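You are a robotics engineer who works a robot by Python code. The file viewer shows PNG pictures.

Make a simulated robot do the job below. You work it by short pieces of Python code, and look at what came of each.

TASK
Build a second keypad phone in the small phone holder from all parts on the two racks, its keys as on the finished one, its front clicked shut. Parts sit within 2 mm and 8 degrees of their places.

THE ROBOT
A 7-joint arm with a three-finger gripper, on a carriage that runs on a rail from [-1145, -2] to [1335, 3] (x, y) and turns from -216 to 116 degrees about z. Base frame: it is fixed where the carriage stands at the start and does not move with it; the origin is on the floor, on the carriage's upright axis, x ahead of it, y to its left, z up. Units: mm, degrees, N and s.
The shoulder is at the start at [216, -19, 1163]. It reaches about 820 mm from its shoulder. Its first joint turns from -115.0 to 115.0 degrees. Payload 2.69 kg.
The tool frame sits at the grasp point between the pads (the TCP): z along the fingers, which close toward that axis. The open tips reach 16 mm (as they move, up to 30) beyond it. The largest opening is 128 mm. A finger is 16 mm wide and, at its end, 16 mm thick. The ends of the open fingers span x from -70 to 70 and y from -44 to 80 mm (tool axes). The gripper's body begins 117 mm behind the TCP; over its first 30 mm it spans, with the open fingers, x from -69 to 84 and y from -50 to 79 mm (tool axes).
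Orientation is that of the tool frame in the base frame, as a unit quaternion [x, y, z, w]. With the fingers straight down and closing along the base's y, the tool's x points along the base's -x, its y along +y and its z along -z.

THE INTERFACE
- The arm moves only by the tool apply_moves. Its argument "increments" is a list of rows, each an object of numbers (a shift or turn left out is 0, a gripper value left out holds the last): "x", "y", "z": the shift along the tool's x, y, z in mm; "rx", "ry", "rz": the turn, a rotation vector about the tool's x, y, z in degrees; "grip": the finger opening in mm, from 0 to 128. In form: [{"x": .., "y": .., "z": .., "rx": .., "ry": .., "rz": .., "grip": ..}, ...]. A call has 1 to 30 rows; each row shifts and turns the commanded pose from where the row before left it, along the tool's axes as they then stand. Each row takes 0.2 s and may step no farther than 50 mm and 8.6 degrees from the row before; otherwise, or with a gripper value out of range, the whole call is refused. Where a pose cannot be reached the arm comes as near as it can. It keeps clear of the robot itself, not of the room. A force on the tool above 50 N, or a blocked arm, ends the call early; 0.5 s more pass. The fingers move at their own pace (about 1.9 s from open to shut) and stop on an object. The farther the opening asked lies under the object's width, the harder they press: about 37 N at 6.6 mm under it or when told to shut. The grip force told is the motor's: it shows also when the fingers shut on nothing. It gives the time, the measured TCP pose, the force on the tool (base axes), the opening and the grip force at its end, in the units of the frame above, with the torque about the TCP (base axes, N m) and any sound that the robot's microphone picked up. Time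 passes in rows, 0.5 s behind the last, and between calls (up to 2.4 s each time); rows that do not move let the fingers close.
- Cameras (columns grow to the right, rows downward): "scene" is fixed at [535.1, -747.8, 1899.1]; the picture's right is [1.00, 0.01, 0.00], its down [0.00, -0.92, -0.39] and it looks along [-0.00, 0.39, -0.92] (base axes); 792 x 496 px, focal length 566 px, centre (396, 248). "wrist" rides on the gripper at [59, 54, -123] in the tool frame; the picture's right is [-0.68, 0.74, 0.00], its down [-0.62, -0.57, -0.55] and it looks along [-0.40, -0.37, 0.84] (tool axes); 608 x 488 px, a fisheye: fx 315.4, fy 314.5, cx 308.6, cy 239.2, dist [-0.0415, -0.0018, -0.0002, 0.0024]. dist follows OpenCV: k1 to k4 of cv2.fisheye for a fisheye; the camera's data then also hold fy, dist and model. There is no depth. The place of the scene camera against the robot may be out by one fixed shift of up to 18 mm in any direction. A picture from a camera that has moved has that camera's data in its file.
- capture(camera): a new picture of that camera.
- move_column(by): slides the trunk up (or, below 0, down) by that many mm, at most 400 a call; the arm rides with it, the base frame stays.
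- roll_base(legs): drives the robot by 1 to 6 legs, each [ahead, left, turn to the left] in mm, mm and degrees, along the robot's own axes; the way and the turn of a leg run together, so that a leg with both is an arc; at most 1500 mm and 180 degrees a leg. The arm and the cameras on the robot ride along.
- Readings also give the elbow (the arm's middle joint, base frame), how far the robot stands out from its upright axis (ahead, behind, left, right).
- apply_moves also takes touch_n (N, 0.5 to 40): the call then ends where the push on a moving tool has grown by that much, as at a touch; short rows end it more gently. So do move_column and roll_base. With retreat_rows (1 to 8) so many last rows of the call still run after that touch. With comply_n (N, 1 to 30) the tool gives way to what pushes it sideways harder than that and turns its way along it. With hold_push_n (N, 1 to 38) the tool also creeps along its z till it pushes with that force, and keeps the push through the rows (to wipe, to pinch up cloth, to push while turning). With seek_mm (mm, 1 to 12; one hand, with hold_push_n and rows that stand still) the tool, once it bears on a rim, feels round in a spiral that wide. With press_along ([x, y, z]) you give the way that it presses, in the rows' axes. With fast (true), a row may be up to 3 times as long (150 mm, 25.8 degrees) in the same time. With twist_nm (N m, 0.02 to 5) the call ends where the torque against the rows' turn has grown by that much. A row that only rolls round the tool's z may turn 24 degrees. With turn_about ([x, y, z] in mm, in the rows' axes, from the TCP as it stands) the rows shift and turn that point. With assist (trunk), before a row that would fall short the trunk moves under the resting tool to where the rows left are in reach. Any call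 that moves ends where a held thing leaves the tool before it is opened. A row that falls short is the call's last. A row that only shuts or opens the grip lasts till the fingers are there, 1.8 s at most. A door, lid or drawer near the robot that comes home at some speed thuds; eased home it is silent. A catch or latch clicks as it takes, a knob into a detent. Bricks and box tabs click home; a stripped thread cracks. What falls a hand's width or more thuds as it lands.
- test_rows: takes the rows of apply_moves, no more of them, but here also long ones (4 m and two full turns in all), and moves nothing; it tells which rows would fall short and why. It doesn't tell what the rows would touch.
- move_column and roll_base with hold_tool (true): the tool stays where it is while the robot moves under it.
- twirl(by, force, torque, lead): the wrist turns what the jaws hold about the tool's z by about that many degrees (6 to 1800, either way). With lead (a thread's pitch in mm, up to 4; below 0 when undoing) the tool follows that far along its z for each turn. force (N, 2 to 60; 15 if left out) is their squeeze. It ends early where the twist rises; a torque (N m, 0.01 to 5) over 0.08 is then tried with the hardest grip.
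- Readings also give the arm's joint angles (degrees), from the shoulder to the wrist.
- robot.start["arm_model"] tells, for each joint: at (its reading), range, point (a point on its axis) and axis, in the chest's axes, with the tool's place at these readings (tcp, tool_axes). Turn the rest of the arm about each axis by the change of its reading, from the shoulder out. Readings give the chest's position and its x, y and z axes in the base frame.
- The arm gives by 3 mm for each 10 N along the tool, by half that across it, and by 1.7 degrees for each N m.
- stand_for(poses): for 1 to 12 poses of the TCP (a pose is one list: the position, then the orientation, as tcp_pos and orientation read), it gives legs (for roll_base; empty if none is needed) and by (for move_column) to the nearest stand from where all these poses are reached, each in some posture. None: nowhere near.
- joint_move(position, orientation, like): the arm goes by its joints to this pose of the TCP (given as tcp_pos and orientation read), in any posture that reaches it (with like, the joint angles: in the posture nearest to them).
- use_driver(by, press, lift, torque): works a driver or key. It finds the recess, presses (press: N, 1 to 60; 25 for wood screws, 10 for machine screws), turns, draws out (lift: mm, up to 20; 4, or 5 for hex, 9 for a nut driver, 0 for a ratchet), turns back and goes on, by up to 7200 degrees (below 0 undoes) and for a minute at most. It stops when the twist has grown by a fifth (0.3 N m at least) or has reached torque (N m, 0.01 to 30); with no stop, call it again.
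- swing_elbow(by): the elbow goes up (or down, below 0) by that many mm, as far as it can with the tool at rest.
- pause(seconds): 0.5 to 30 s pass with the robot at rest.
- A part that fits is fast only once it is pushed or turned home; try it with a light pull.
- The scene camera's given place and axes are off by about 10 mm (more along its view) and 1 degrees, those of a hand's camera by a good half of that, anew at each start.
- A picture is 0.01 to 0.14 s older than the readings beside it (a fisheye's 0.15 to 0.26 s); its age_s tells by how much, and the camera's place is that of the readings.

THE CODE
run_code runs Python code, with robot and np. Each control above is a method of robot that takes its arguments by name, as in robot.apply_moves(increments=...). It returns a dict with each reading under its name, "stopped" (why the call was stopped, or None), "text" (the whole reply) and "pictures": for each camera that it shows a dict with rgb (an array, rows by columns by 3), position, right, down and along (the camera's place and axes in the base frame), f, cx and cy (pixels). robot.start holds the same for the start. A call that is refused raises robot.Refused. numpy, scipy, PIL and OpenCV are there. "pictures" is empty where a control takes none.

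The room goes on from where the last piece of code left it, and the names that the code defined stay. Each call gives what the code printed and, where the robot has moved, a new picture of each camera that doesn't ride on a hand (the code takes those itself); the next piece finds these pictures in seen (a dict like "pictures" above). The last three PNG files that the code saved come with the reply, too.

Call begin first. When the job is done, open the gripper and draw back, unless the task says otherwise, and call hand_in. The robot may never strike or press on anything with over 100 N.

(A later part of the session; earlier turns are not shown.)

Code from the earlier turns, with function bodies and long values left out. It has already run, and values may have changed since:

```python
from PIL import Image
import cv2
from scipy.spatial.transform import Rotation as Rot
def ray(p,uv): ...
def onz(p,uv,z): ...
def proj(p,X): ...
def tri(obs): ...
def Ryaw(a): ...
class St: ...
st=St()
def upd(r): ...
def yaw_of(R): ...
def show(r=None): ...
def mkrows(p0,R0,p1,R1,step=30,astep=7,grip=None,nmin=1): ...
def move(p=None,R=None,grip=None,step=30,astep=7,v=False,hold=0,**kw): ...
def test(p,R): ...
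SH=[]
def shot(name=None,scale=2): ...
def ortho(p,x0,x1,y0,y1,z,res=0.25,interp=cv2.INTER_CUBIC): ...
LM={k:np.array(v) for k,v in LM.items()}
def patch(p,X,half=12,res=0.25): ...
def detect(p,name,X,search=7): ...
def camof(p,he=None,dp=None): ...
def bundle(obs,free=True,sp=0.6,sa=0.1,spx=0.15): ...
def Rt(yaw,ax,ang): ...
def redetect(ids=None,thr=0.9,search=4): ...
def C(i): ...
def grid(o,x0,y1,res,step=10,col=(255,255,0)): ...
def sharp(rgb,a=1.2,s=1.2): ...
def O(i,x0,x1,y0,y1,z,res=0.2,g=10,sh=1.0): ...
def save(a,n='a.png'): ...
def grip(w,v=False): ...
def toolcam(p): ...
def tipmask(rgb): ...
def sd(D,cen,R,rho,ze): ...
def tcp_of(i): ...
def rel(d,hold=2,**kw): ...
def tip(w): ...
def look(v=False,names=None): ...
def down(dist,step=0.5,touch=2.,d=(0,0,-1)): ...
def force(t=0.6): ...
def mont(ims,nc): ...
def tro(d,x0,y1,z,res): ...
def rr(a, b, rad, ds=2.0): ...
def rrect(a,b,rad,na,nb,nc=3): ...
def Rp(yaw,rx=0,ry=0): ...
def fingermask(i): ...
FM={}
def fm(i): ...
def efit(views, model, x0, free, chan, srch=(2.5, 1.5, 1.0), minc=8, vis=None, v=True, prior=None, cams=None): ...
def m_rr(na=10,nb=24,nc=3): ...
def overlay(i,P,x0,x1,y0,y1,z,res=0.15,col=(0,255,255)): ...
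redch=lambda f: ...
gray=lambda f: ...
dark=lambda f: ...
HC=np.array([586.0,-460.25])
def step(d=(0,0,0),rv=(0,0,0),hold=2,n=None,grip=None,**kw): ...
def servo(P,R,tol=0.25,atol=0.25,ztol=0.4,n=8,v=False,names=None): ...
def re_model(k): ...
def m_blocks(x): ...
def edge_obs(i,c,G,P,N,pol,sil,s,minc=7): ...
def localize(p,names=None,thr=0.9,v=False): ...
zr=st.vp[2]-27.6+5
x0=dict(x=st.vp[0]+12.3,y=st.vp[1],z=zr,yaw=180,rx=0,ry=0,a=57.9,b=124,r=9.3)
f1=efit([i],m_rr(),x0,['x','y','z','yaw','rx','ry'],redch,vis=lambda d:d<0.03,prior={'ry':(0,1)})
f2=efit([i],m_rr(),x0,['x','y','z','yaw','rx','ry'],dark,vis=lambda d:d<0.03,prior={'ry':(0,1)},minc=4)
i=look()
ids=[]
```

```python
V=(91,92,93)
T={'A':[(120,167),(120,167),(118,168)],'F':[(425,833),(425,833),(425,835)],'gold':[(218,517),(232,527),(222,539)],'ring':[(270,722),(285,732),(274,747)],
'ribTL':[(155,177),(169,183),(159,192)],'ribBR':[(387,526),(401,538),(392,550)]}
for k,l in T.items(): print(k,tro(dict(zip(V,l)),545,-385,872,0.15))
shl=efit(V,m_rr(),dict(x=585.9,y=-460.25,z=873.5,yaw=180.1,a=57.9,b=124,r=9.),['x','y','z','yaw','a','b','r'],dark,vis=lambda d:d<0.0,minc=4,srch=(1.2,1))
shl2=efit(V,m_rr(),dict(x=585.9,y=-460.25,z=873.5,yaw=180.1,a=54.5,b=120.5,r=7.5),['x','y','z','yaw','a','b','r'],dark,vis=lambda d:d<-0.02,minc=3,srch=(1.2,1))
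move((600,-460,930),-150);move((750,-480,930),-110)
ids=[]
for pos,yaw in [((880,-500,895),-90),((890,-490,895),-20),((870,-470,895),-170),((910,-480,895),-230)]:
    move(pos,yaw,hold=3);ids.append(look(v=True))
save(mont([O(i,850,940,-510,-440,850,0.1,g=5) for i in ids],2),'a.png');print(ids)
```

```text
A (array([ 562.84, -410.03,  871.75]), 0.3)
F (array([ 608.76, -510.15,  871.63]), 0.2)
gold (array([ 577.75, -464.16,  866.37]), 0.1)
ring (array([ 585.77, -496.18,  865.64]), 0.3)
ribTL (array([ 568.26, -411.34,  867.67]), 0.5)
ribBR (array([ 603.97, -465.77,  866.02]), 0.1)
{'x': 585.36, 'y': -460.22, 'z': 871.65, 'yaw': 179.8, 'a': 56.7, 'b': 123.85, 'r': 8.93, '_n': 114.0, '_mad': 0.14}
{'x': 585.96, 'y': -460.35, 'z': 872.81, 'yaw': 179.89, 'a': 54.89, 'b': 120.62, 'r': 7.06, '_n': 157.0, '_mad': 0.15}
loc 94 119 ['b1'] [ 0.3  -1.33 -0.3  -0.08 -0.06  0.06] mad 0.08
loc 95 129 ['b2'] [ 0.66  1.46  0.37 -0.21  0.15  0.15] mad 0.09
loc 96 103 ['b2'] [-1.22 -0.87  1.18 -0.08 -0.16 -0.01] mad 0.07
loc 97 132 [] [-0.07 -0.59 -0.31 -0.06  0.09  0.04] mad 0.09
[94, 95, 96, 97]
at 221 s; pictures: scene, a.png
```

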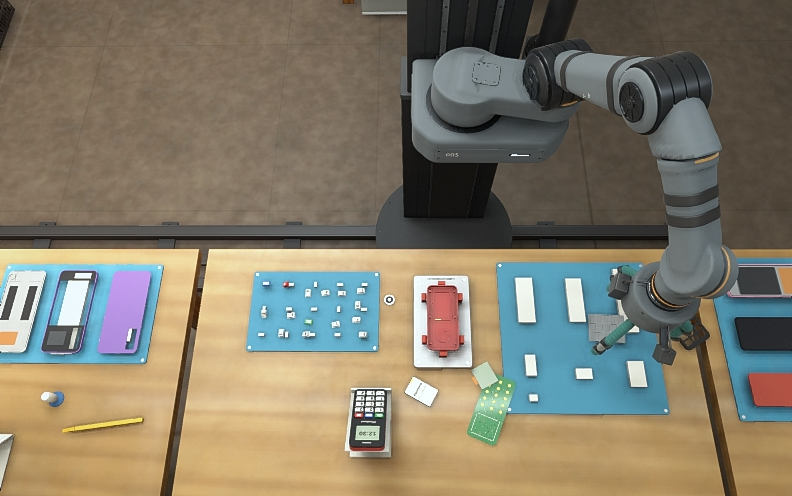

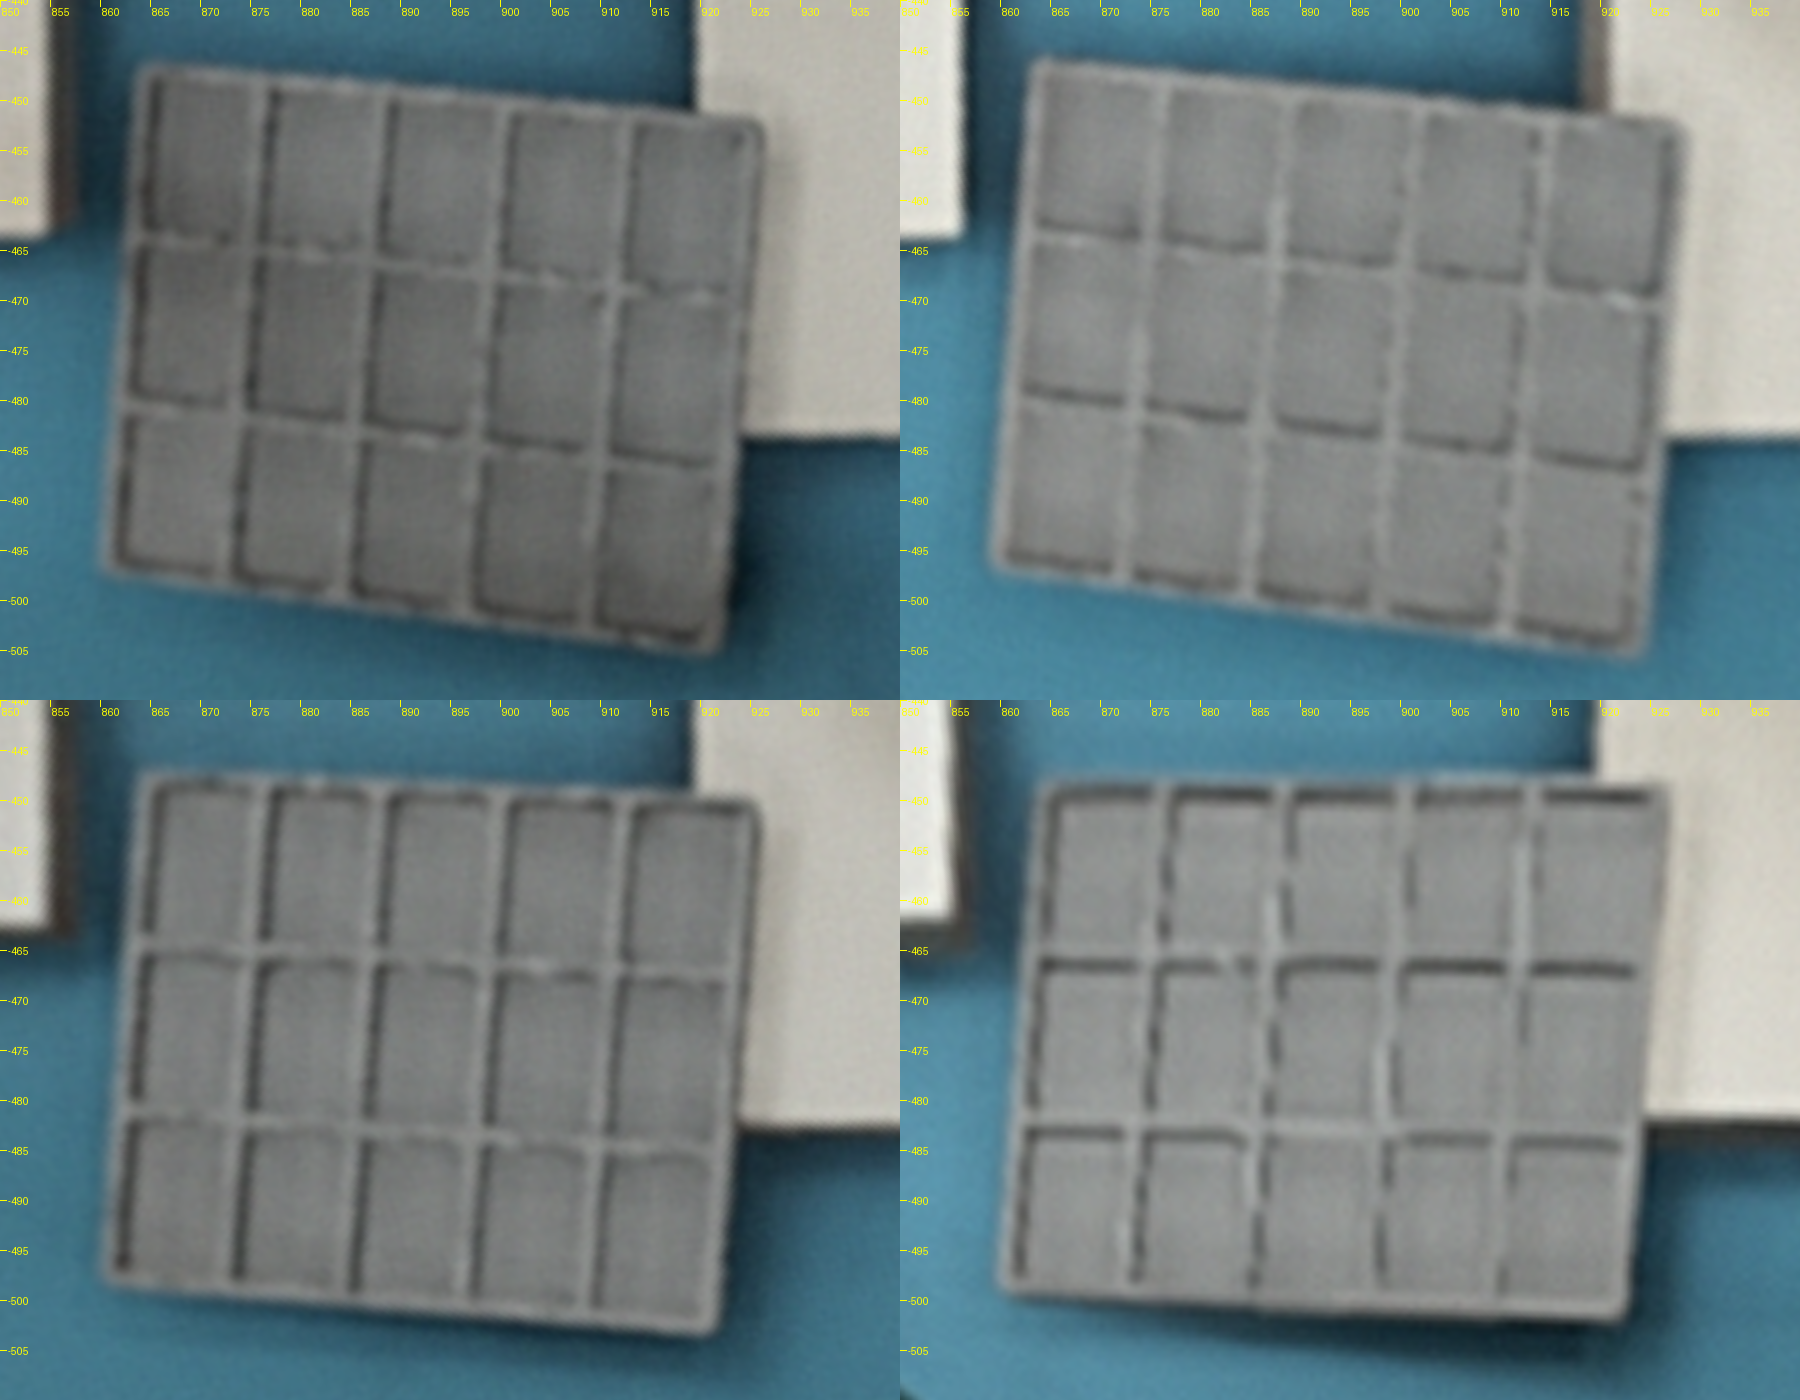

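```python
KM=ids
del LM['ring']
move((880,-470,930),-150);move((600,-440,930),-90);
move((495,-425,905),-90,hold=3);a=look(v=True)
move((480,-430,900),-30,hold=3);b=look(v=True)
move((480,-420,900),-160,hold=3);c=look(v=True)
def m_circ(n=36):
    def m(x):
        t=np.arange(n)*2*np.pi/n;N=np.c_[np.cos(t),np.sin(t),0*t]
        return N*x['r']+[x['x'],x['y'],x['z']],N
    return m
sp=efit([a,b,c],m_circ(),dict(x=485,y=-418.7,z=844.8,r=7),['x','y','z','r'],dark)
sp2=efit([a,b,c],m_circ(),dict(x=485,y=-418.7,z=844.8,r=10),['x','y','z','r'],gray,minc=3,srch=(1,1))
save(mont([O(i,465,505,-440,-400,844.8,0.08,g=5) for i in (a,b,c)],3),'a.png')
```

```text
loc 98 119 ['k1', 'k2', 'h1', 'h3'] [-0.84 -0.11 -0.48 -0.04 -0.01  0.09] mad 0.09
loc 99 101 ['k1', 'k2'] [ 0.54  0.17  0.91  0.04 -0.1   0.14] mad 0.12
loc 100 111 ['k1', 'h2', 'h3'] [-0.6  -0.53  0.29  0.03  0.03 -0.04] mad 0.10
{'x': 485.24, 'y': -418.63, 'z': 845.0, 'r': 7.04, '_n': 108.0, '_mad': 0.08}
{'x': 485.24, 'y': -418.64, 'z': 844.97, 'r': 9.97, '_n': 108.0, '_mad': 0.07}
at 235 s; pictures: scene, a.png
```

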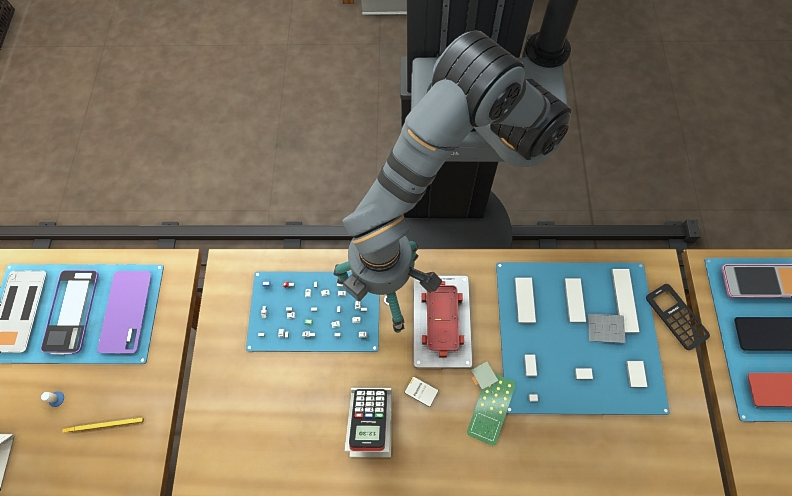

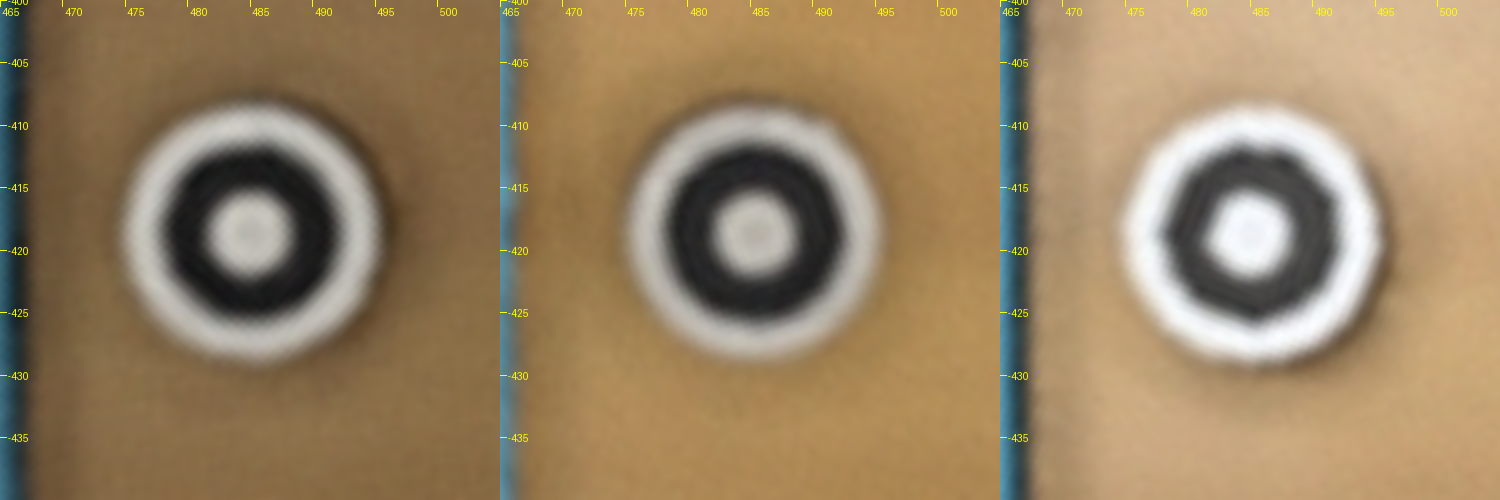

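```python
move((485.3,-418.6,900),-90,grip=26,hold=2)
grip(26)
i=servo((485.4,-418.6,878),-90,tol=0.5,ztol=0.8,atol=0.6,v=False)
r=down(10,step=0.5,touch=3);show()
i=look();print(st.vp,'tipz',st.vp[2]-tip(st.w),force())
step((0,0,1.0));i=look();print(st.vp,'tipz',st.vp[2]-tip(st.w),force())
grip(17.5,v=True);i=look();print(st.vp,'tipz',st.vp[2]-tip(st.w),force())
step((0,0,8),n=4);show();i2=look();print(st.vp)
def crop(i,u=320,v=200,h=60,s=6): return cv2.resize(sharp(SH[i]['rgb'],0.8)[v-h:v+h,u-h:u+h],None,fx=s,fy=s,interpolation=cv2.INTER_CUBIC)
save(np.hstack([crop(i),crop(i2)]),'a.png')
```

```text
servo 3 e [0.13 0.23 0.25] rv [-0.18  0.15  0.04]
t 243.8 p [ 485.4 -419.5  869.4] yaw -90.2 z [0.004, 0.001, -1.0] w 26.0 ff 0.1 F [0.1, -0.2, 0.2] q [-32.9, 77.9, 29.8, 118.6, -9.4, 36.9, -54.9] stop stopped in row 18: the force on the tool changed by as much as was asked; the commanded pose now lies on the row's line, as far along as the tool got
   > joints allow a turn about the tool's z of: [230.0, -120.0]
   > stopped in row 18: the force on the tool changed by as much as was asked; the commanded pose now lies on the row's line, as far along as the tool got
[ 485.44 -418.64  869.37] tipz 839.568617815629 [-0.21  0.19  0.33]
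[ 486.21 -418.78  870.53] tipz 840.7276931318684 [ 0.03 -0.03  0.23]
t 246.4 p [ 486.5 -420.   870.6] yaw -90.2 z [0.004, 0.001, -1.0] w 19.1 ff 10.9 F [-0.6, 0.4, 0.1] q [-32.9, 77.9, 29.6, 118.7, -9.4, 37.0, -54.8] stop None
   > mean force: [0.1, -0.04, 0.28]
   > joints allow a turn about the tool's z of: [230.0, -120.0]
[ 486.42 -418.7   870.33] tipz 841.0735380850027 [-0.1   0.01  0.29]
t 248.3 p [ 485.8 -418.8  878.3] yaw -90.2 z [0.004, 0.001, -1.0] w 19.1 ff 9.8 F [0.2, 0.6, 0.2] q [-32.5, 77.5, 28.2, 118.5, -9.9, 38.8, -55.3] stop None
   > mean force: [-0.02, 0.1, 0.0]
   > joints allow a turn about the tool's z of: [230.0, -120.0]
[ 485.62 -418.48  878.16]
at 248 s; pictures: scene, a.png
```

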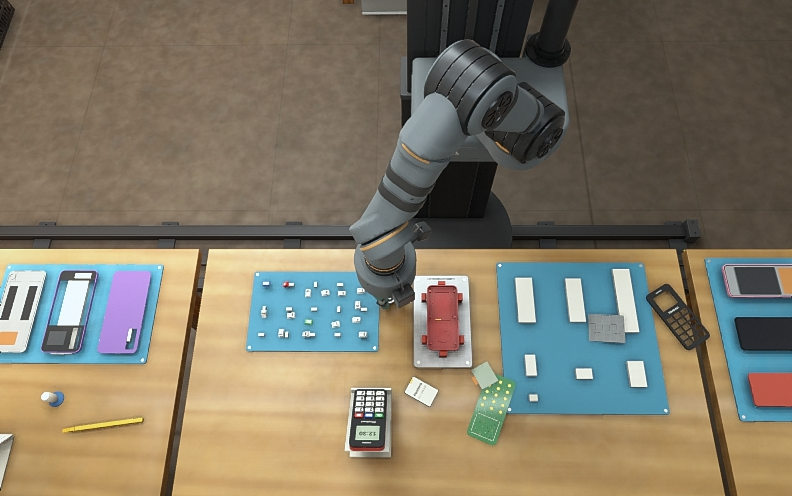

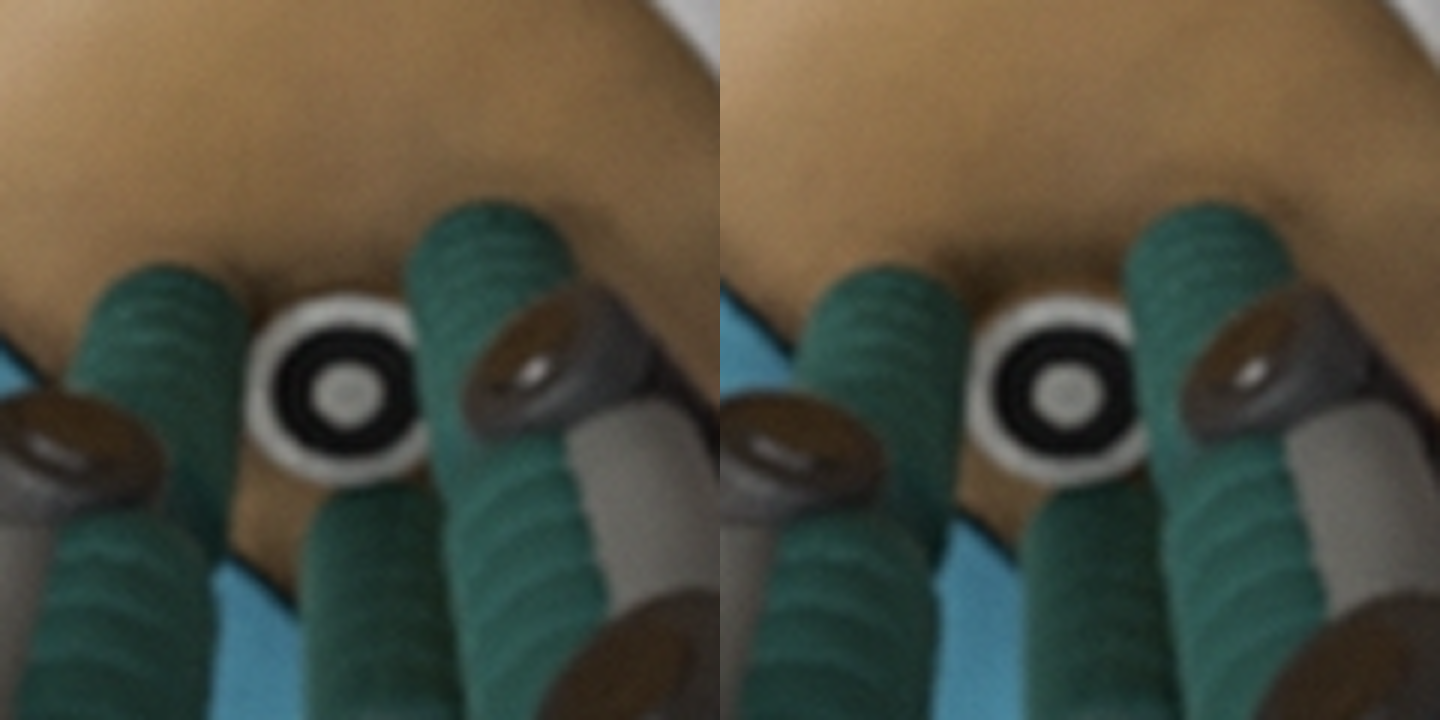

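```python
def inhand(i,X):
    P,R=tcp_of(i);return R.T@(np.array(X)-P)
def nomask(i): FM[i]=np.zeros((488,608),np.uint8)
def fm_small(i):
    # tight mask by colour
    f=SH[i]['rgb'].astype(float);g=(f[...,1]-f[...,0])/(f.sum(2)+20);b=(f[...,2]-f[...,1])/(f.sum(2)+20)
    m=((g>0.07)&(b<0.0)&(b>-0.09)).astype(np.uint8)&fingermask(i);FM[i]=cv2.dilate(m,np.ones((2,2),np.uint8))
for j in (i,i2):
    nomask(j);P,R=tcp_of(j)
    s_=efit([j],m_circ(),dict(x=P[0],y=P[1],z=P[2]-25.33,r=3.3),['x','y','r'],gray,srch=(1.5,1))
    off=inhand(j,[s_['x'],s_['y'],s_['z']]);print(off)
step((0,0,35),n=3)
R=Ryaw(-100);T=np.array([585.85,-496.2,0])-R@off
move((T[0],T[1],912),-100,step=20,hold=2)
i=servo((T[0],T[1],903.5),-100,tol=0.25,ztol=0.8,atol=0.8,v=True)
save(O(i,555,617,-525,-465,866,0.08,g=5),'a.png')
```

```text
{'x': 486.6, 'y': -418.21, 'z': 845.0, 'r': 3.21, '_n': 36.0, '_mad': 0.04}
[ 0.41  0.13 25.33]
{'x': 485.77, 'y': -418.01, 'z': 852.83, 'r': 3.21, '_n': 36.0, '_mad': 0.03}
[ 0.4   0.1  25.33]
  servo 109 [ 1.85 -1.1  -8.32] [ 0.01 -0.28 -0.33]
  servo 110 [ 1.42 -0.24 -1.36] [ 0.11 -0.12 -0.42]
  servo 111 [-0.73  0.19  0.19] [ 0.16 -0.16 -0.42]
  servo 112 [-0.59  0.07  0.11] [ 0.14 -0.12 -0.4 ]
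  servo 113 [0.48 0.09 0.11] [ 0.12 -0.12 -0.41]
  servo 114 [-0.51  0.06  0.1 ] [ 0.17 -0.15 -0.4 ]
  servo 115 [ 0.4   0.02 -0.89] [ 0.12 -0.12 -0.4 ]
  servo 116 [-0.1   0.07  0.27] [ 0.15 -0.17 -0.44]
servo 7 e [-0.1   0.07  0.27] rv [ 0.15 -0.17 -0.44]
at 257 s; pictures: scene, a.png
```

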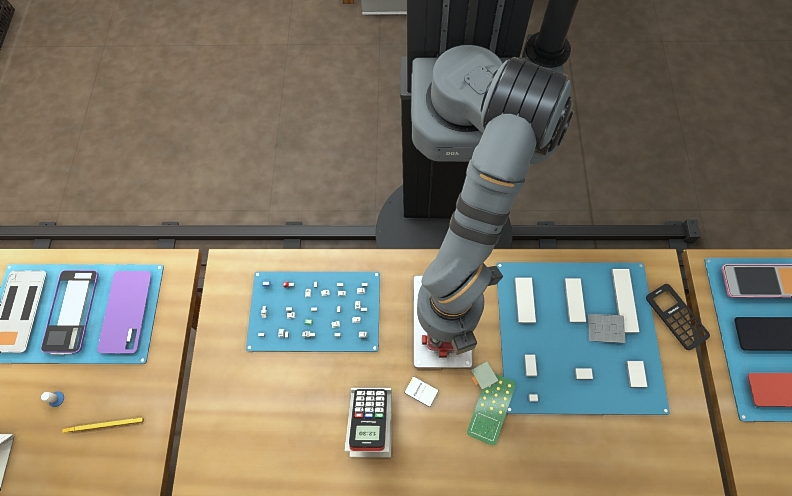

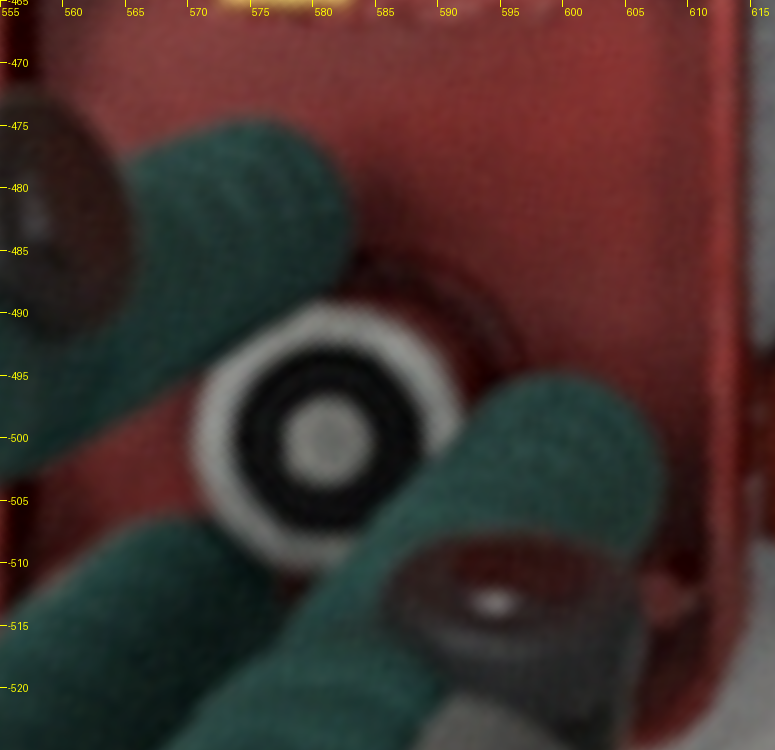

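```python
def servo(P,R,tol=0.25,atol=0.3,ztol=0.5,n=8,v=False,names=None,lift=2.5):
    if np.isscalar(R): R=Ryaw(R)
    P=np.array(P,float)
    for k in range(n):
        i=look(names=names);e=P-st.vp;rv=Rot.from_matrix(R@st.vR.T).as_rotvec(degrees=True)
        if v: print('  servo',i,e,rv)
        if np.hypot(e[0],e[1])<tol and abs(e[2])<ztol and abs(rv[2])<atol and np.hypot(rv[0],rv[1])<0.5: break
        if k==n-1: break
        if np.hypot(rv[0],rv[1])<0.3: rv[:2]=0
        if abs(rv[2])<atol*0.6: rv[2]=0
        g=1.0 if np.linalg.norm(e)>1.5 else 0.8
        if e[2]>-lift:
            R1=Rot.from_rotvec(rv*g,degrees=True).as_matrix()@st.R
            rows=mkrows(np.zeros(3),st.R,e*g+[0,0,lift],R1,30,7)+[{}]+mkrows(np.zeros(3),R1,[0,0,-lift],R1,30,7)+[{}]*2
            upd(robot.apply_moves(increments=rows))
        else: step(e*g,rv*g,n=2)
    print('servo',k,'e',e,'rv',rv)
    return i
r=down(11,step=0.5,touch=2.5);show()
i=look();print(st.vp,st.vp-T,force())
save(O(i,555,617,-525,-465,868.5,0.08,g=5),'a.png')
```

```text
t 260.3 p [ 585.5 -497.1  895.3] yaw -99.7 z [0.0, 0.0, -1.0] w 19.1 ff 9.7 F [0.9, 1.6, 0.5] q [-40.4, 64.7, 29.6, 110.0, -12.5, 47.0, -27.1] stop stopped in row 16: the force on the tool changed by as much as was asked; the commanded pose now lies on the row's line, as far along as the tool got
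   > joints allow a turn about the tool's z of: [200.0, -150.0]
   > heard: snap
   > stopped in row 16: the force on the tool changed by as much as was asked; the commanded pose now lies on the row's line, as far along as the tool got
[ 586.05 -496.58  896.19] [  0.37  -0.01 870.86] [ 0.15  1.2  -0.03]
at 261 s; pictures: scene, a.png
```

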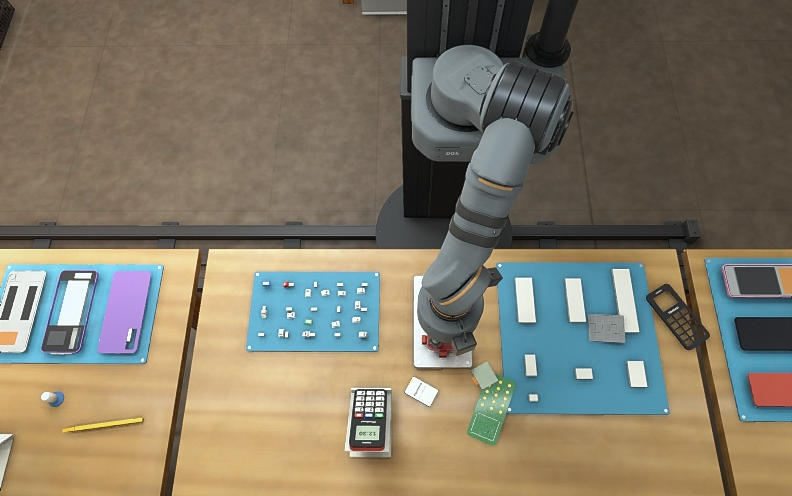

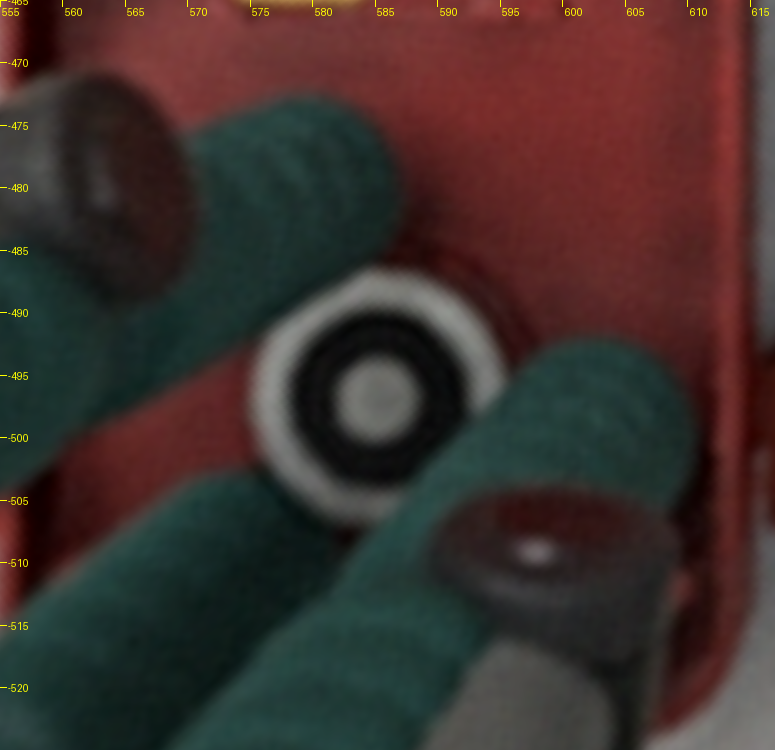

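```python
grip(21.5,v=True)
step((0,0,20),n=5);show()
grip(100)
move((590,-520,915),-45,hold=3);a=look()
move((575,-540,905),-135,hold=3);b=look()
move((545,-560,915),-180,hold=3);c=look()
s_=efit([a,b,c],m_circ(),dict(x=585.85,y=-496.2,z=869.5,r=7),['x','y','z','r'],dark)
save(mont([O(i,500,620,-630,-470,846,0.2) for i in (a,b,c)],3),'a.png');print(a,b,c)
```

```text
t 261.3 p [ 585.4 -497.1  895.4] yaw -99.7 z [-0.002, -0.001, -1.0] w 21.7 ff 0.1 F [0.3, 0.0, 0.5] q [-40.4, 64.8, 29.5, 110.1, -12.4, 46.9, -27.2] stop None
   > mean force: [-0.1, 0.06, -0.13]
   > joints allow a turn about the tool's z of: [200.0, -150.0]
t 262.7 p [ 586.  -496.2  914.2] yaw -99.7 z [-0.002, -0.001, -1.0] w 21.7 ff 0.1 F [0.4, 0.3, -0.3] q [-39.6, 63.9, 26.7, 109.6, -13.5, 50.8, -28.2] stop None
   > mean force: [0.33, 0.27, 0.51]
   > joints allow a turn about the tool's z of: [200.0, -150.0]
{'x': 585.98, 'y': -496.34, 'z': 870.07, 'r': 7.12, '_n': 68.0, '_mad': 0.09}
118 119 120
at 272 s; pictures: scene, a.png
```

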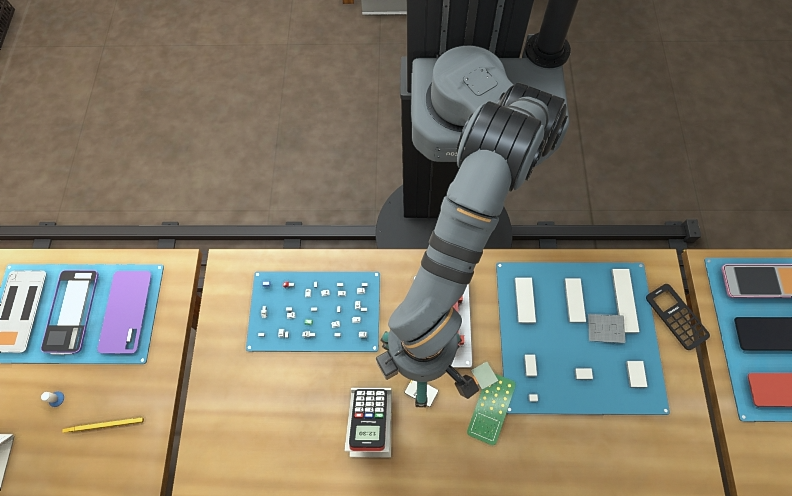

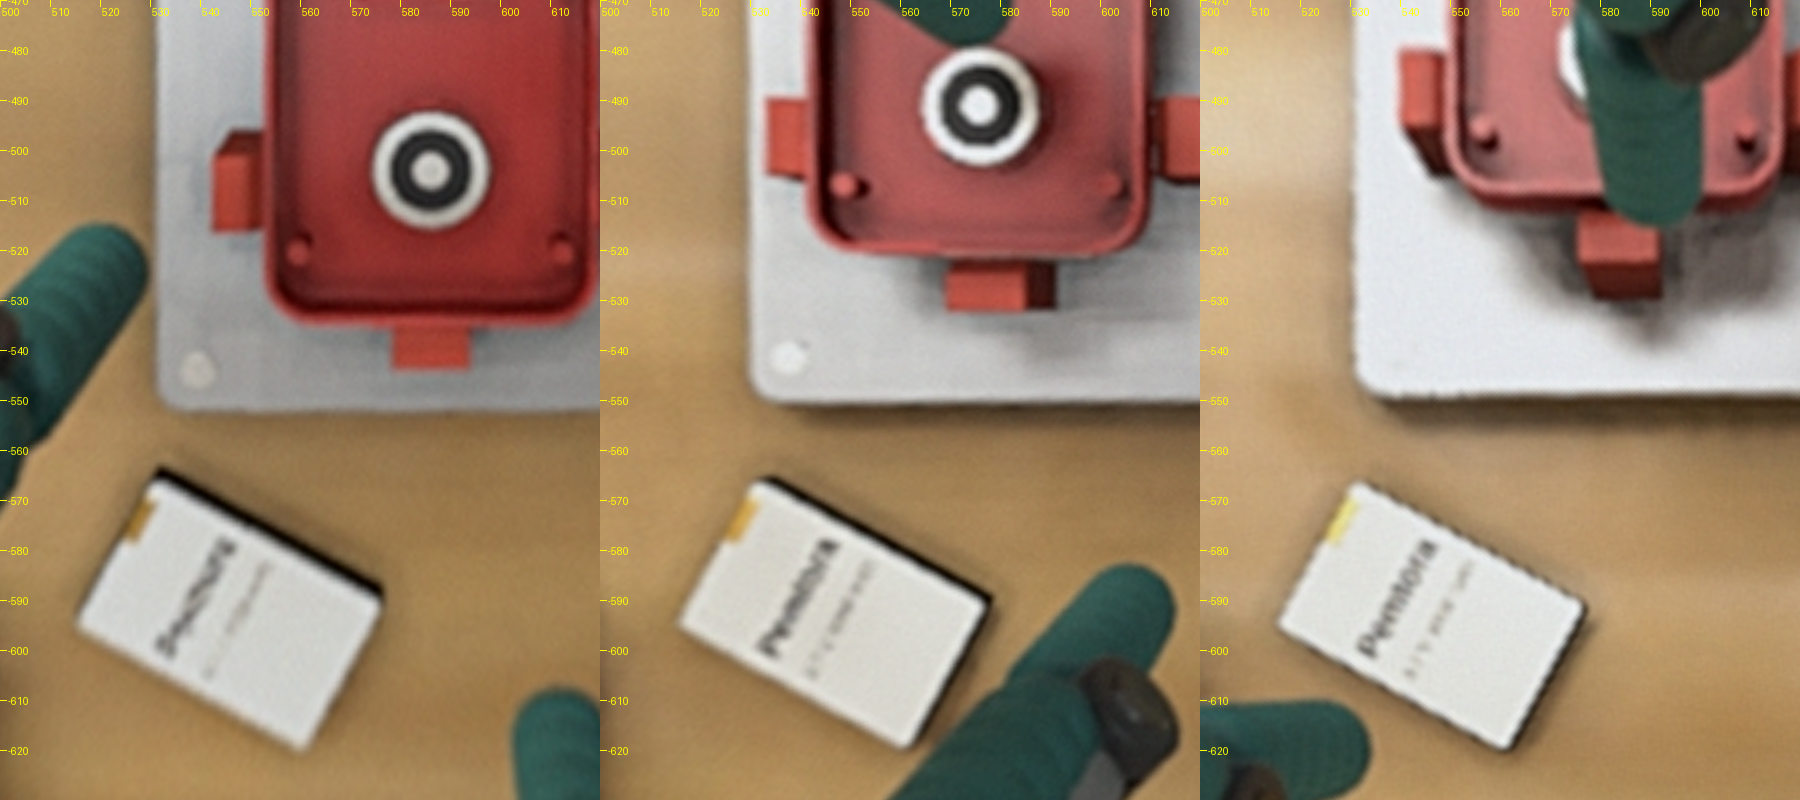

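```python
bat=efit([118,119,120,25],m_rr(8,12,0),dict(x=546.2,y=-593,z=846,yaw=61.5,a=33,b=51.5,r=2),['x','y','z','yaw','a','b'],gray)
def grasp_geom(a,b,rc=1.0):
    # finger 1 on a face at +y; a = size along tool y, b = size along tool x
    for r in np.arange(75,9,-0.01):
        yc=r-8-a/2
        q=np.array([0.8660254*r,abs(-0.5*r-yc)])-np.array([b/2-rc,a/2-rc])
        d=np.linalg.norm(np.maximum(q,0))+min(q.max(),0)-rc
        if d<=8: 
            n=np.maximum(q,0);return 2*(r-8),yc,np.degrees(np.arctan2(n[0],n[1]))
print(grasp_geom(bat['a'],bat['b']),grasp_geom(bat['b'],bat['a']))
# pocket
def m_lines(x):
    P=[];N=[]
    for s in (1,-1):
        for t in np.linspace(-18,18,10): P.append([s*x['a']/2,t,0]);N.append([s,0,0])
        for t in np.linspace(-11,11,8): P.append([t,s*x['b']/2,0]);N.append([0,s,0])
    R=Rp(x['yaw']);return np.array(P)@R.T+[x['x'],x['y'],x['z']],np.array(N,float)@R.T
save(mont([O(i,555,617,-475,-400,866.3,0.11,g=5,sh=1.5) for i in (91,92,93)],3),'a.png')
```

```text
{'x': 546.04, 'y': -593.05, 'z': 845.33, 'yaw': 61.47, 'a': 33.57, 'b': 52.42, 'r': 2.0, '_n': 155.0, '_mad': 0.12}
(np.float64(49.3599999999567), np.float64(7.893173484552534), np.float64(20.11301386018552)) (np.float64(41.239999999952545), np.float64(-5.588610455064728), np.float64(90.0))
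at 272 s; pictures: a.png
```

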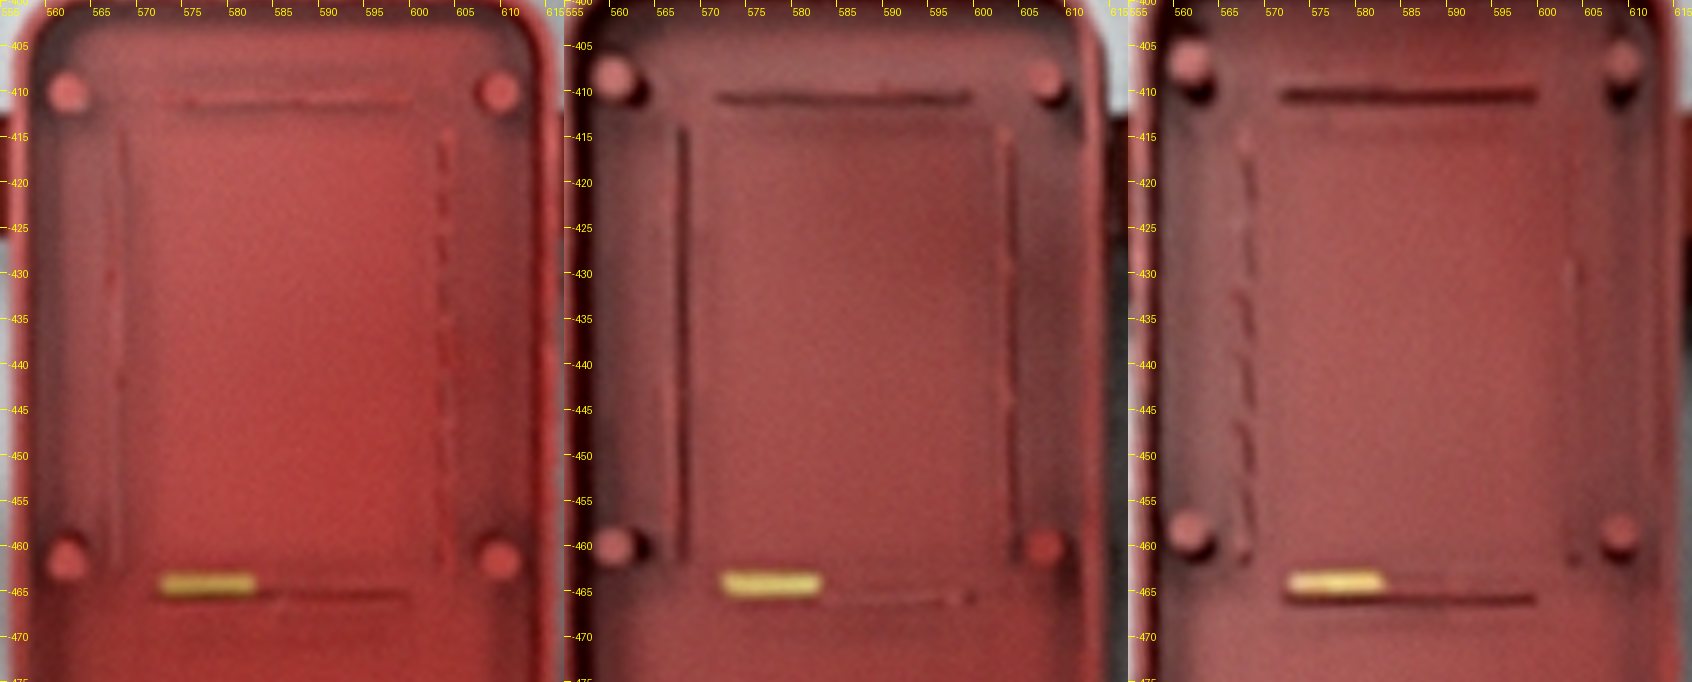

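```python
def hd(a): return np.array([np.cos(np.radians(a)),np.sin(np.radians(a)),0])
TZ=839.7  # model tip height when the tips touch the bench
w0,yc,_=grasp_geom(34,53,1.5);print(w0,yc)
h1=241.47;psi=h1-90-360
Pb=np.array([546.04,-593.05,0])-yc*hd(h1)+0.7*hd(-60)
move((Pb[0],Pb[1],905),psi,grip=55,hold=2);grip(55)
i=servo((Pb[0],Pb[1],883),psi,tol=0.4,ztol=0.8,atol=0.5)
zt=TZ+1.0+tip(50)
r=down(st.vp[2]-zt-0.25,step=0.5,touch=3);show();i=look();print(st.vp,zt,st.vp[2]-tip(st.w),force())
Image.fromarray(SH[i]['rgb']).resize((1216,976),Image.BICUBIC).save('a.png')
```

```text
49.779999999956914 7.889999999978457
servo 1 e [-0.37  0.05 -0.35] rv [-0.09 -0.04 -0.13]
t 277.2 p [ 552.  -586.4  879.4] yaw 151.4 z [-0.004, 0.001, -1.0] w 55.1 ff 0.1 F [-0.2, 0.2, 0.4] q [-37.0, 60.0, 45.9, 80.9, -17.0, 62.4, 78.3] stop stopped in row 11: the force on the tool changed by as much as was asked; the commanded pose now lies on the row's line, as far along as the tool got
   > joints allow a turn about the tool's z of: [100.0, -260.0]
   > stopped in row 11: the force on the tool changed by as much as was asked; the commanded pose now lies on the row's line, as far along as the tool got
[ 550.78 -586.32  880.14] 871.0341788565576 849.9625580007106 [0.17 0.02 0.4 ]
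at 278 s; pictures: scene, a.png
```

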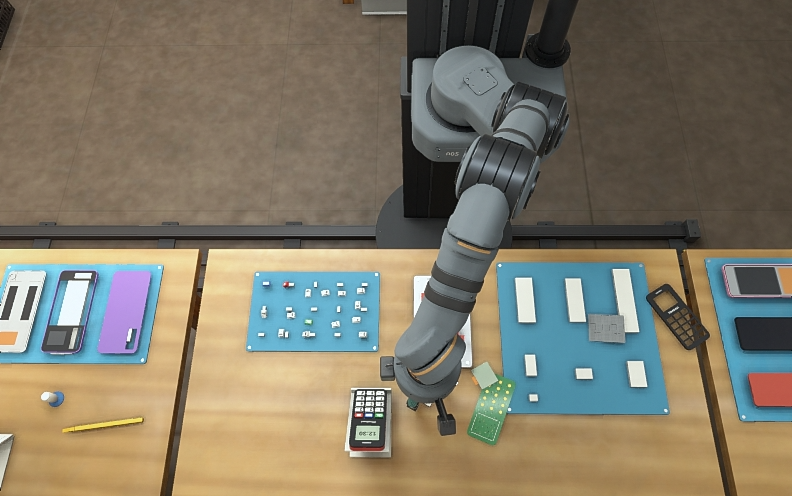

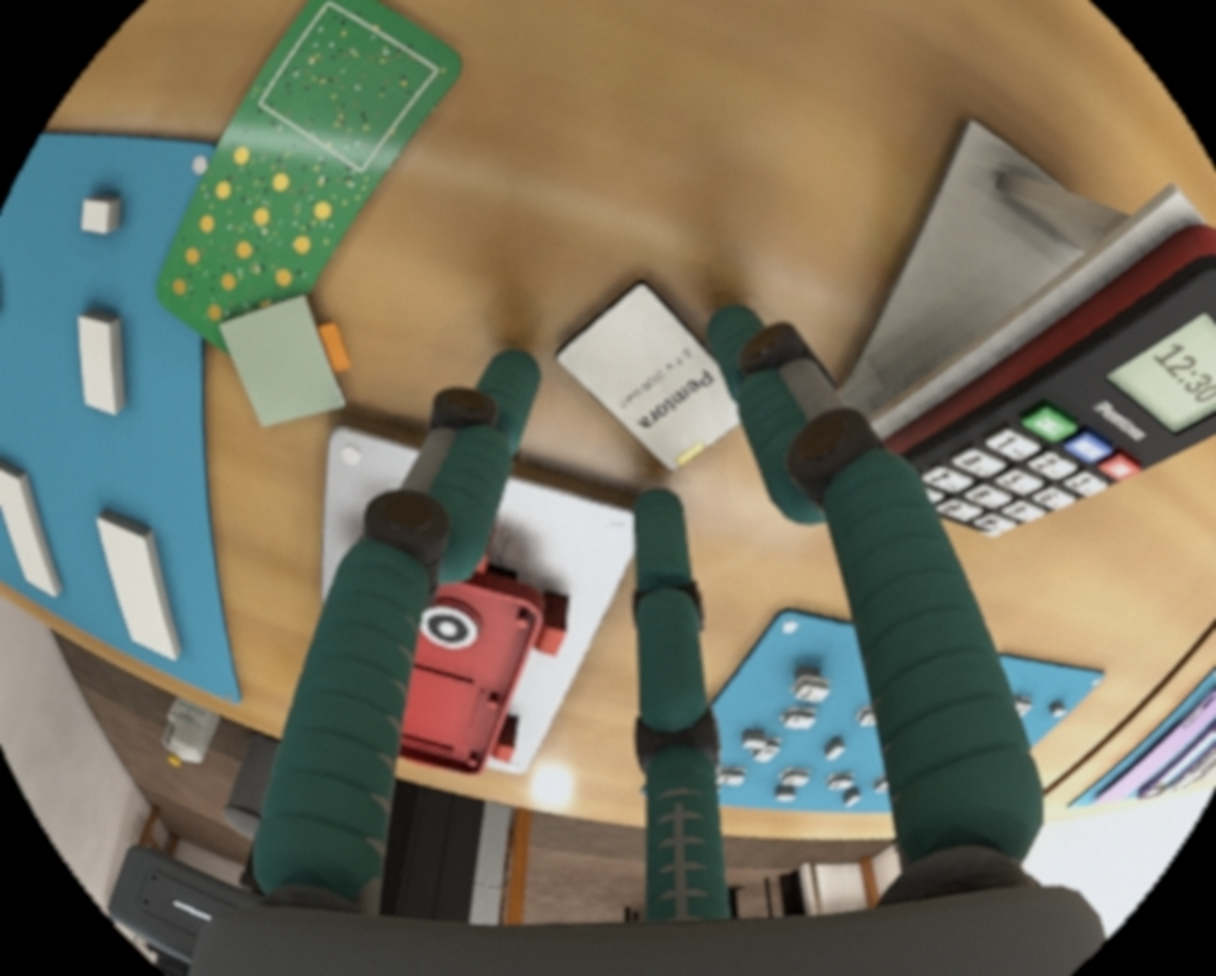

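```python
step((0,0,10),n=2);grip(8)
i=servo((546.04,-593.05,879),psi,tol=0.8,ztol=1,atol=1)
r=down(10,step=0.5,touch=3);show();i=look();print(st.vp,st.vp[2]-tip(st.w),force())
step((0,0,-1.5),n=2);print(force())
r=step((22,-20,0),n=12);show();print(force())
step((0,0,25),n=4);grip(60)
a=look()
bat=efit([a],m_rr(8,12,0),dict(bat,x=568,y=-613),['x','y','yaw'],gray,srch=(5,2,1))
save(overlay(a,m_rr(8,12,0)(bat)[0],510,630,-660,-545,845.3,0.15),'a.png')
```

```text
servo 1 e [0.67 0.24 0.14] rv [0.01 0.08 0.02]
t 284.2 p [ 545.9 -595.1  873.6] yaw 151.5 z [-0.001, -0.004, -1.0] w 7.6 ff 0.1 F [0.3, 1.0, -0.5] q [-35.7, 58.8, 47.5, 79.3, -16.6, 62.0, 78.3] stop stopped in row 16: the force on the tool changed by as much as was asked; the commanded pose now lies on the row's line, as far along as the tool got
   > joints allow a turn about the tool's z of: [100.0, -260.0]
   > stopped in row 16: the force on the tool changed by as much as was asked; the commanded pose now lies on the row's line, as far along as the tool got
[ 545.78 -594.18  873.57] 845.6353413334525 [-0.05  0.17  0.26]
[ 0.62 -1.28  4.18]
t 289.2 p [ 567.7 -613.1  872.7] yaw 151.5 z [-0.001, -0.004, -1.0] w 7.5 ff 0.0 F [-0.6, -0.2, 1.8] q [-35.1, 54.5, 49.3, 75.5, -17.5, 64.4, 81.3] stop None
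   > mean force: [-0.27, 0.79, 2.42]
   > joints allow a turn about the tool's z of: [100.0, -270.0]
[-0.7   0.44  3.02]
{'x': 565.39, 'y': -609.86, 'z': 845.33, 'yaw': 60.54, 'a': 33.57, 'b': 52.42, 'r': 2.0, '_n': 39.0, '_mad': 0.08}
at 292 s; pictures: scene, a.png
```

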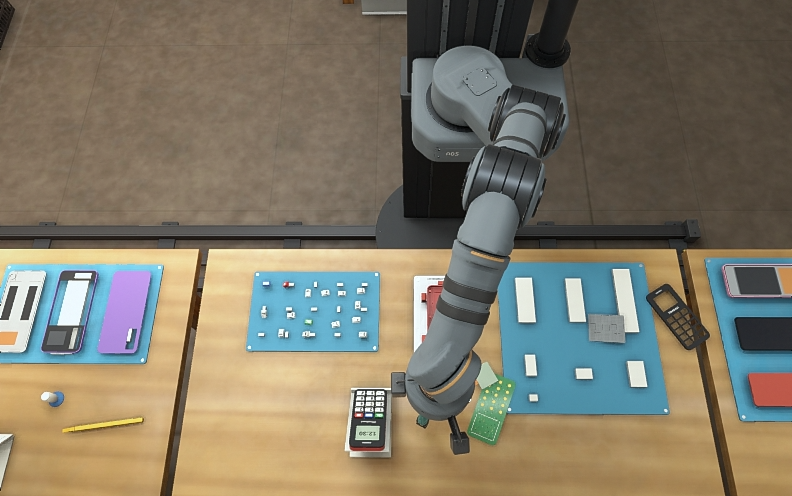

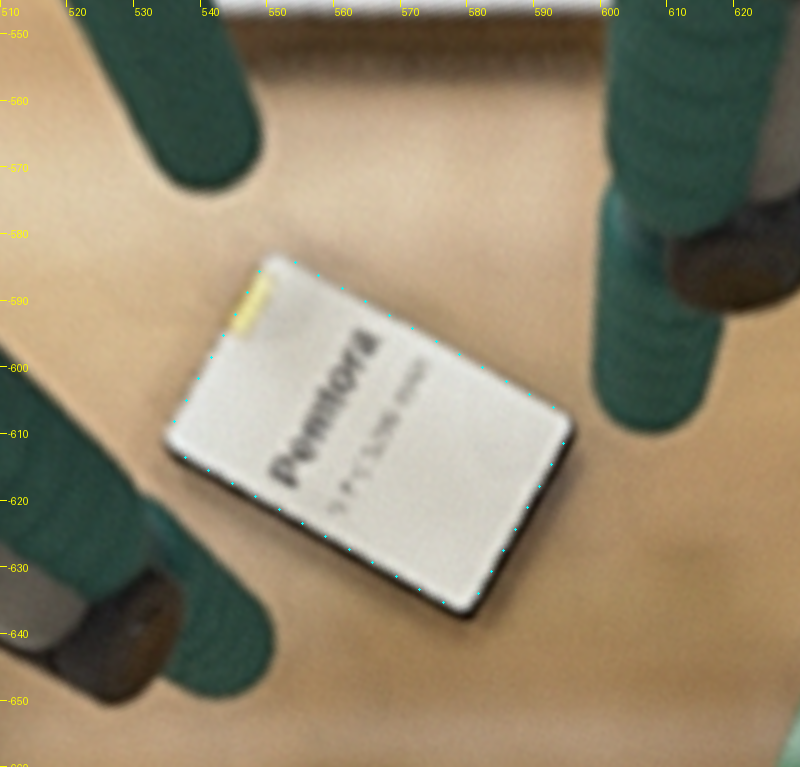

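```python
h1=bat['yaw']+180;psi=h1-90-360
Pb=np.array([bat['x'],bat['y'],0])-yc*hd(h1)
grip(57)
i=servo((Pb[0],Pb[1],880),psi,tol=0.4,ztol=0.8,atol=0.5)
zt=TZ+1.2+tip(50)
i=servo((Pb[0],Pb[1],zt),psi,tol=0.5,ztol=0.4,atol=0.5,n=4);print(st.vp[2]-tip(st.w),force())
grip(46.5,v=True);i=look();print(st.vp,force())
b1=efit([i],m_rr(8,12,0),bat,['x','y','yaw'],gray,srch=(2,1))
step((0,0,10),n=4);show();i2=look()
b2=efit([i2],m_rr(8,12,0),dict(b1,z=b1['z']+st.vp[2]-tcp_of(i)[0][2]),['x','y','yaw'],gray,srch=(2,1))
b3=efit([i2],m_rr(8,12,0),b2,['x','y','yaw','z','rx','ry'] if 0 else ['x','y','yaw','z'],gray,srch=(1,1))
print(inhand(i,[b1['x'],b1['y'],b1['z']]),inhand(i2,[b2['x'],b2['y'],b2['z']]),b2['yaw']-yaw_of(st.vR))
save(np.hstack([crop(i,h=90,s=4),crop(i2,h=90,s=4)]),'a.png')
```

```text
servo 3 e [-0.2  -0.01  0.69] rv [-0.05 -0.02 -0.19]
servo 3 e [ 0.1  -0.28  0.36] rv [-0.01  0.03 -0.13]
840.7845506188015 [ 0.23 -0.02 -0.08]
t 300.4 p [ 569.1 -603.3  870.6] yaw 150.6 z [0.0, -0.0, -1.0] w 49.7 ff 9.7 F [0.8, -0.2, -1.0] q [-36.4, 56.4, 48.2, 78.4, -16.9, 62.5, 82.1] stop None
   > mean force: [-0.07, -0.12, -0.03]
   > joints allow a turn about the tool's z of: [100.0, -270.0]
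[ 569.26 -602.8   871.01] [-0.05  0.37 -0.2 ]
{'x': 565.57, 'y': -609.89, 'z': 845.33, 'yaw': 60.46, 'a': 33.57, 'b': 52.42, 'r': 2.0, '_n': 26.0, '_mad': 0.08}
t 302.3 p [ 569.3 -602.5  880.8] yaw 150.6 z [0.0, -0.0, -1.0] w 49.7 ff 9.9 F [0.2, -0.5, -0.9] q [-35.8, 55.7, 47.1, 78.1, -17.5, 64.3, 81.7] stop None
   > mean force: [0.15, -0.15, -0.63]
   > joints allow a turn about the tool's z of: [100.0, -270.0]
{'x': 564.59, 'y': -610.66, 'z': 854.79, 'yaw': 61.04, 'a': 33.57, 'b': 52.42, 'r': 2.0, '_n': 25.0, '_mad': 0.12}
{'x': 564.52, 'y': -610.27, 'z': 853.9, 'yaw': 60.91, 'a': 33.57, 'b': 52.42, 'r': 2.0, '_n': 26.0, '_mad': 0.08}
[ 0.23  7.99 25.67] [ 0.14  7.81 25.69] -89.64608872448127
at 302 s; pictures: scene, a.png
```

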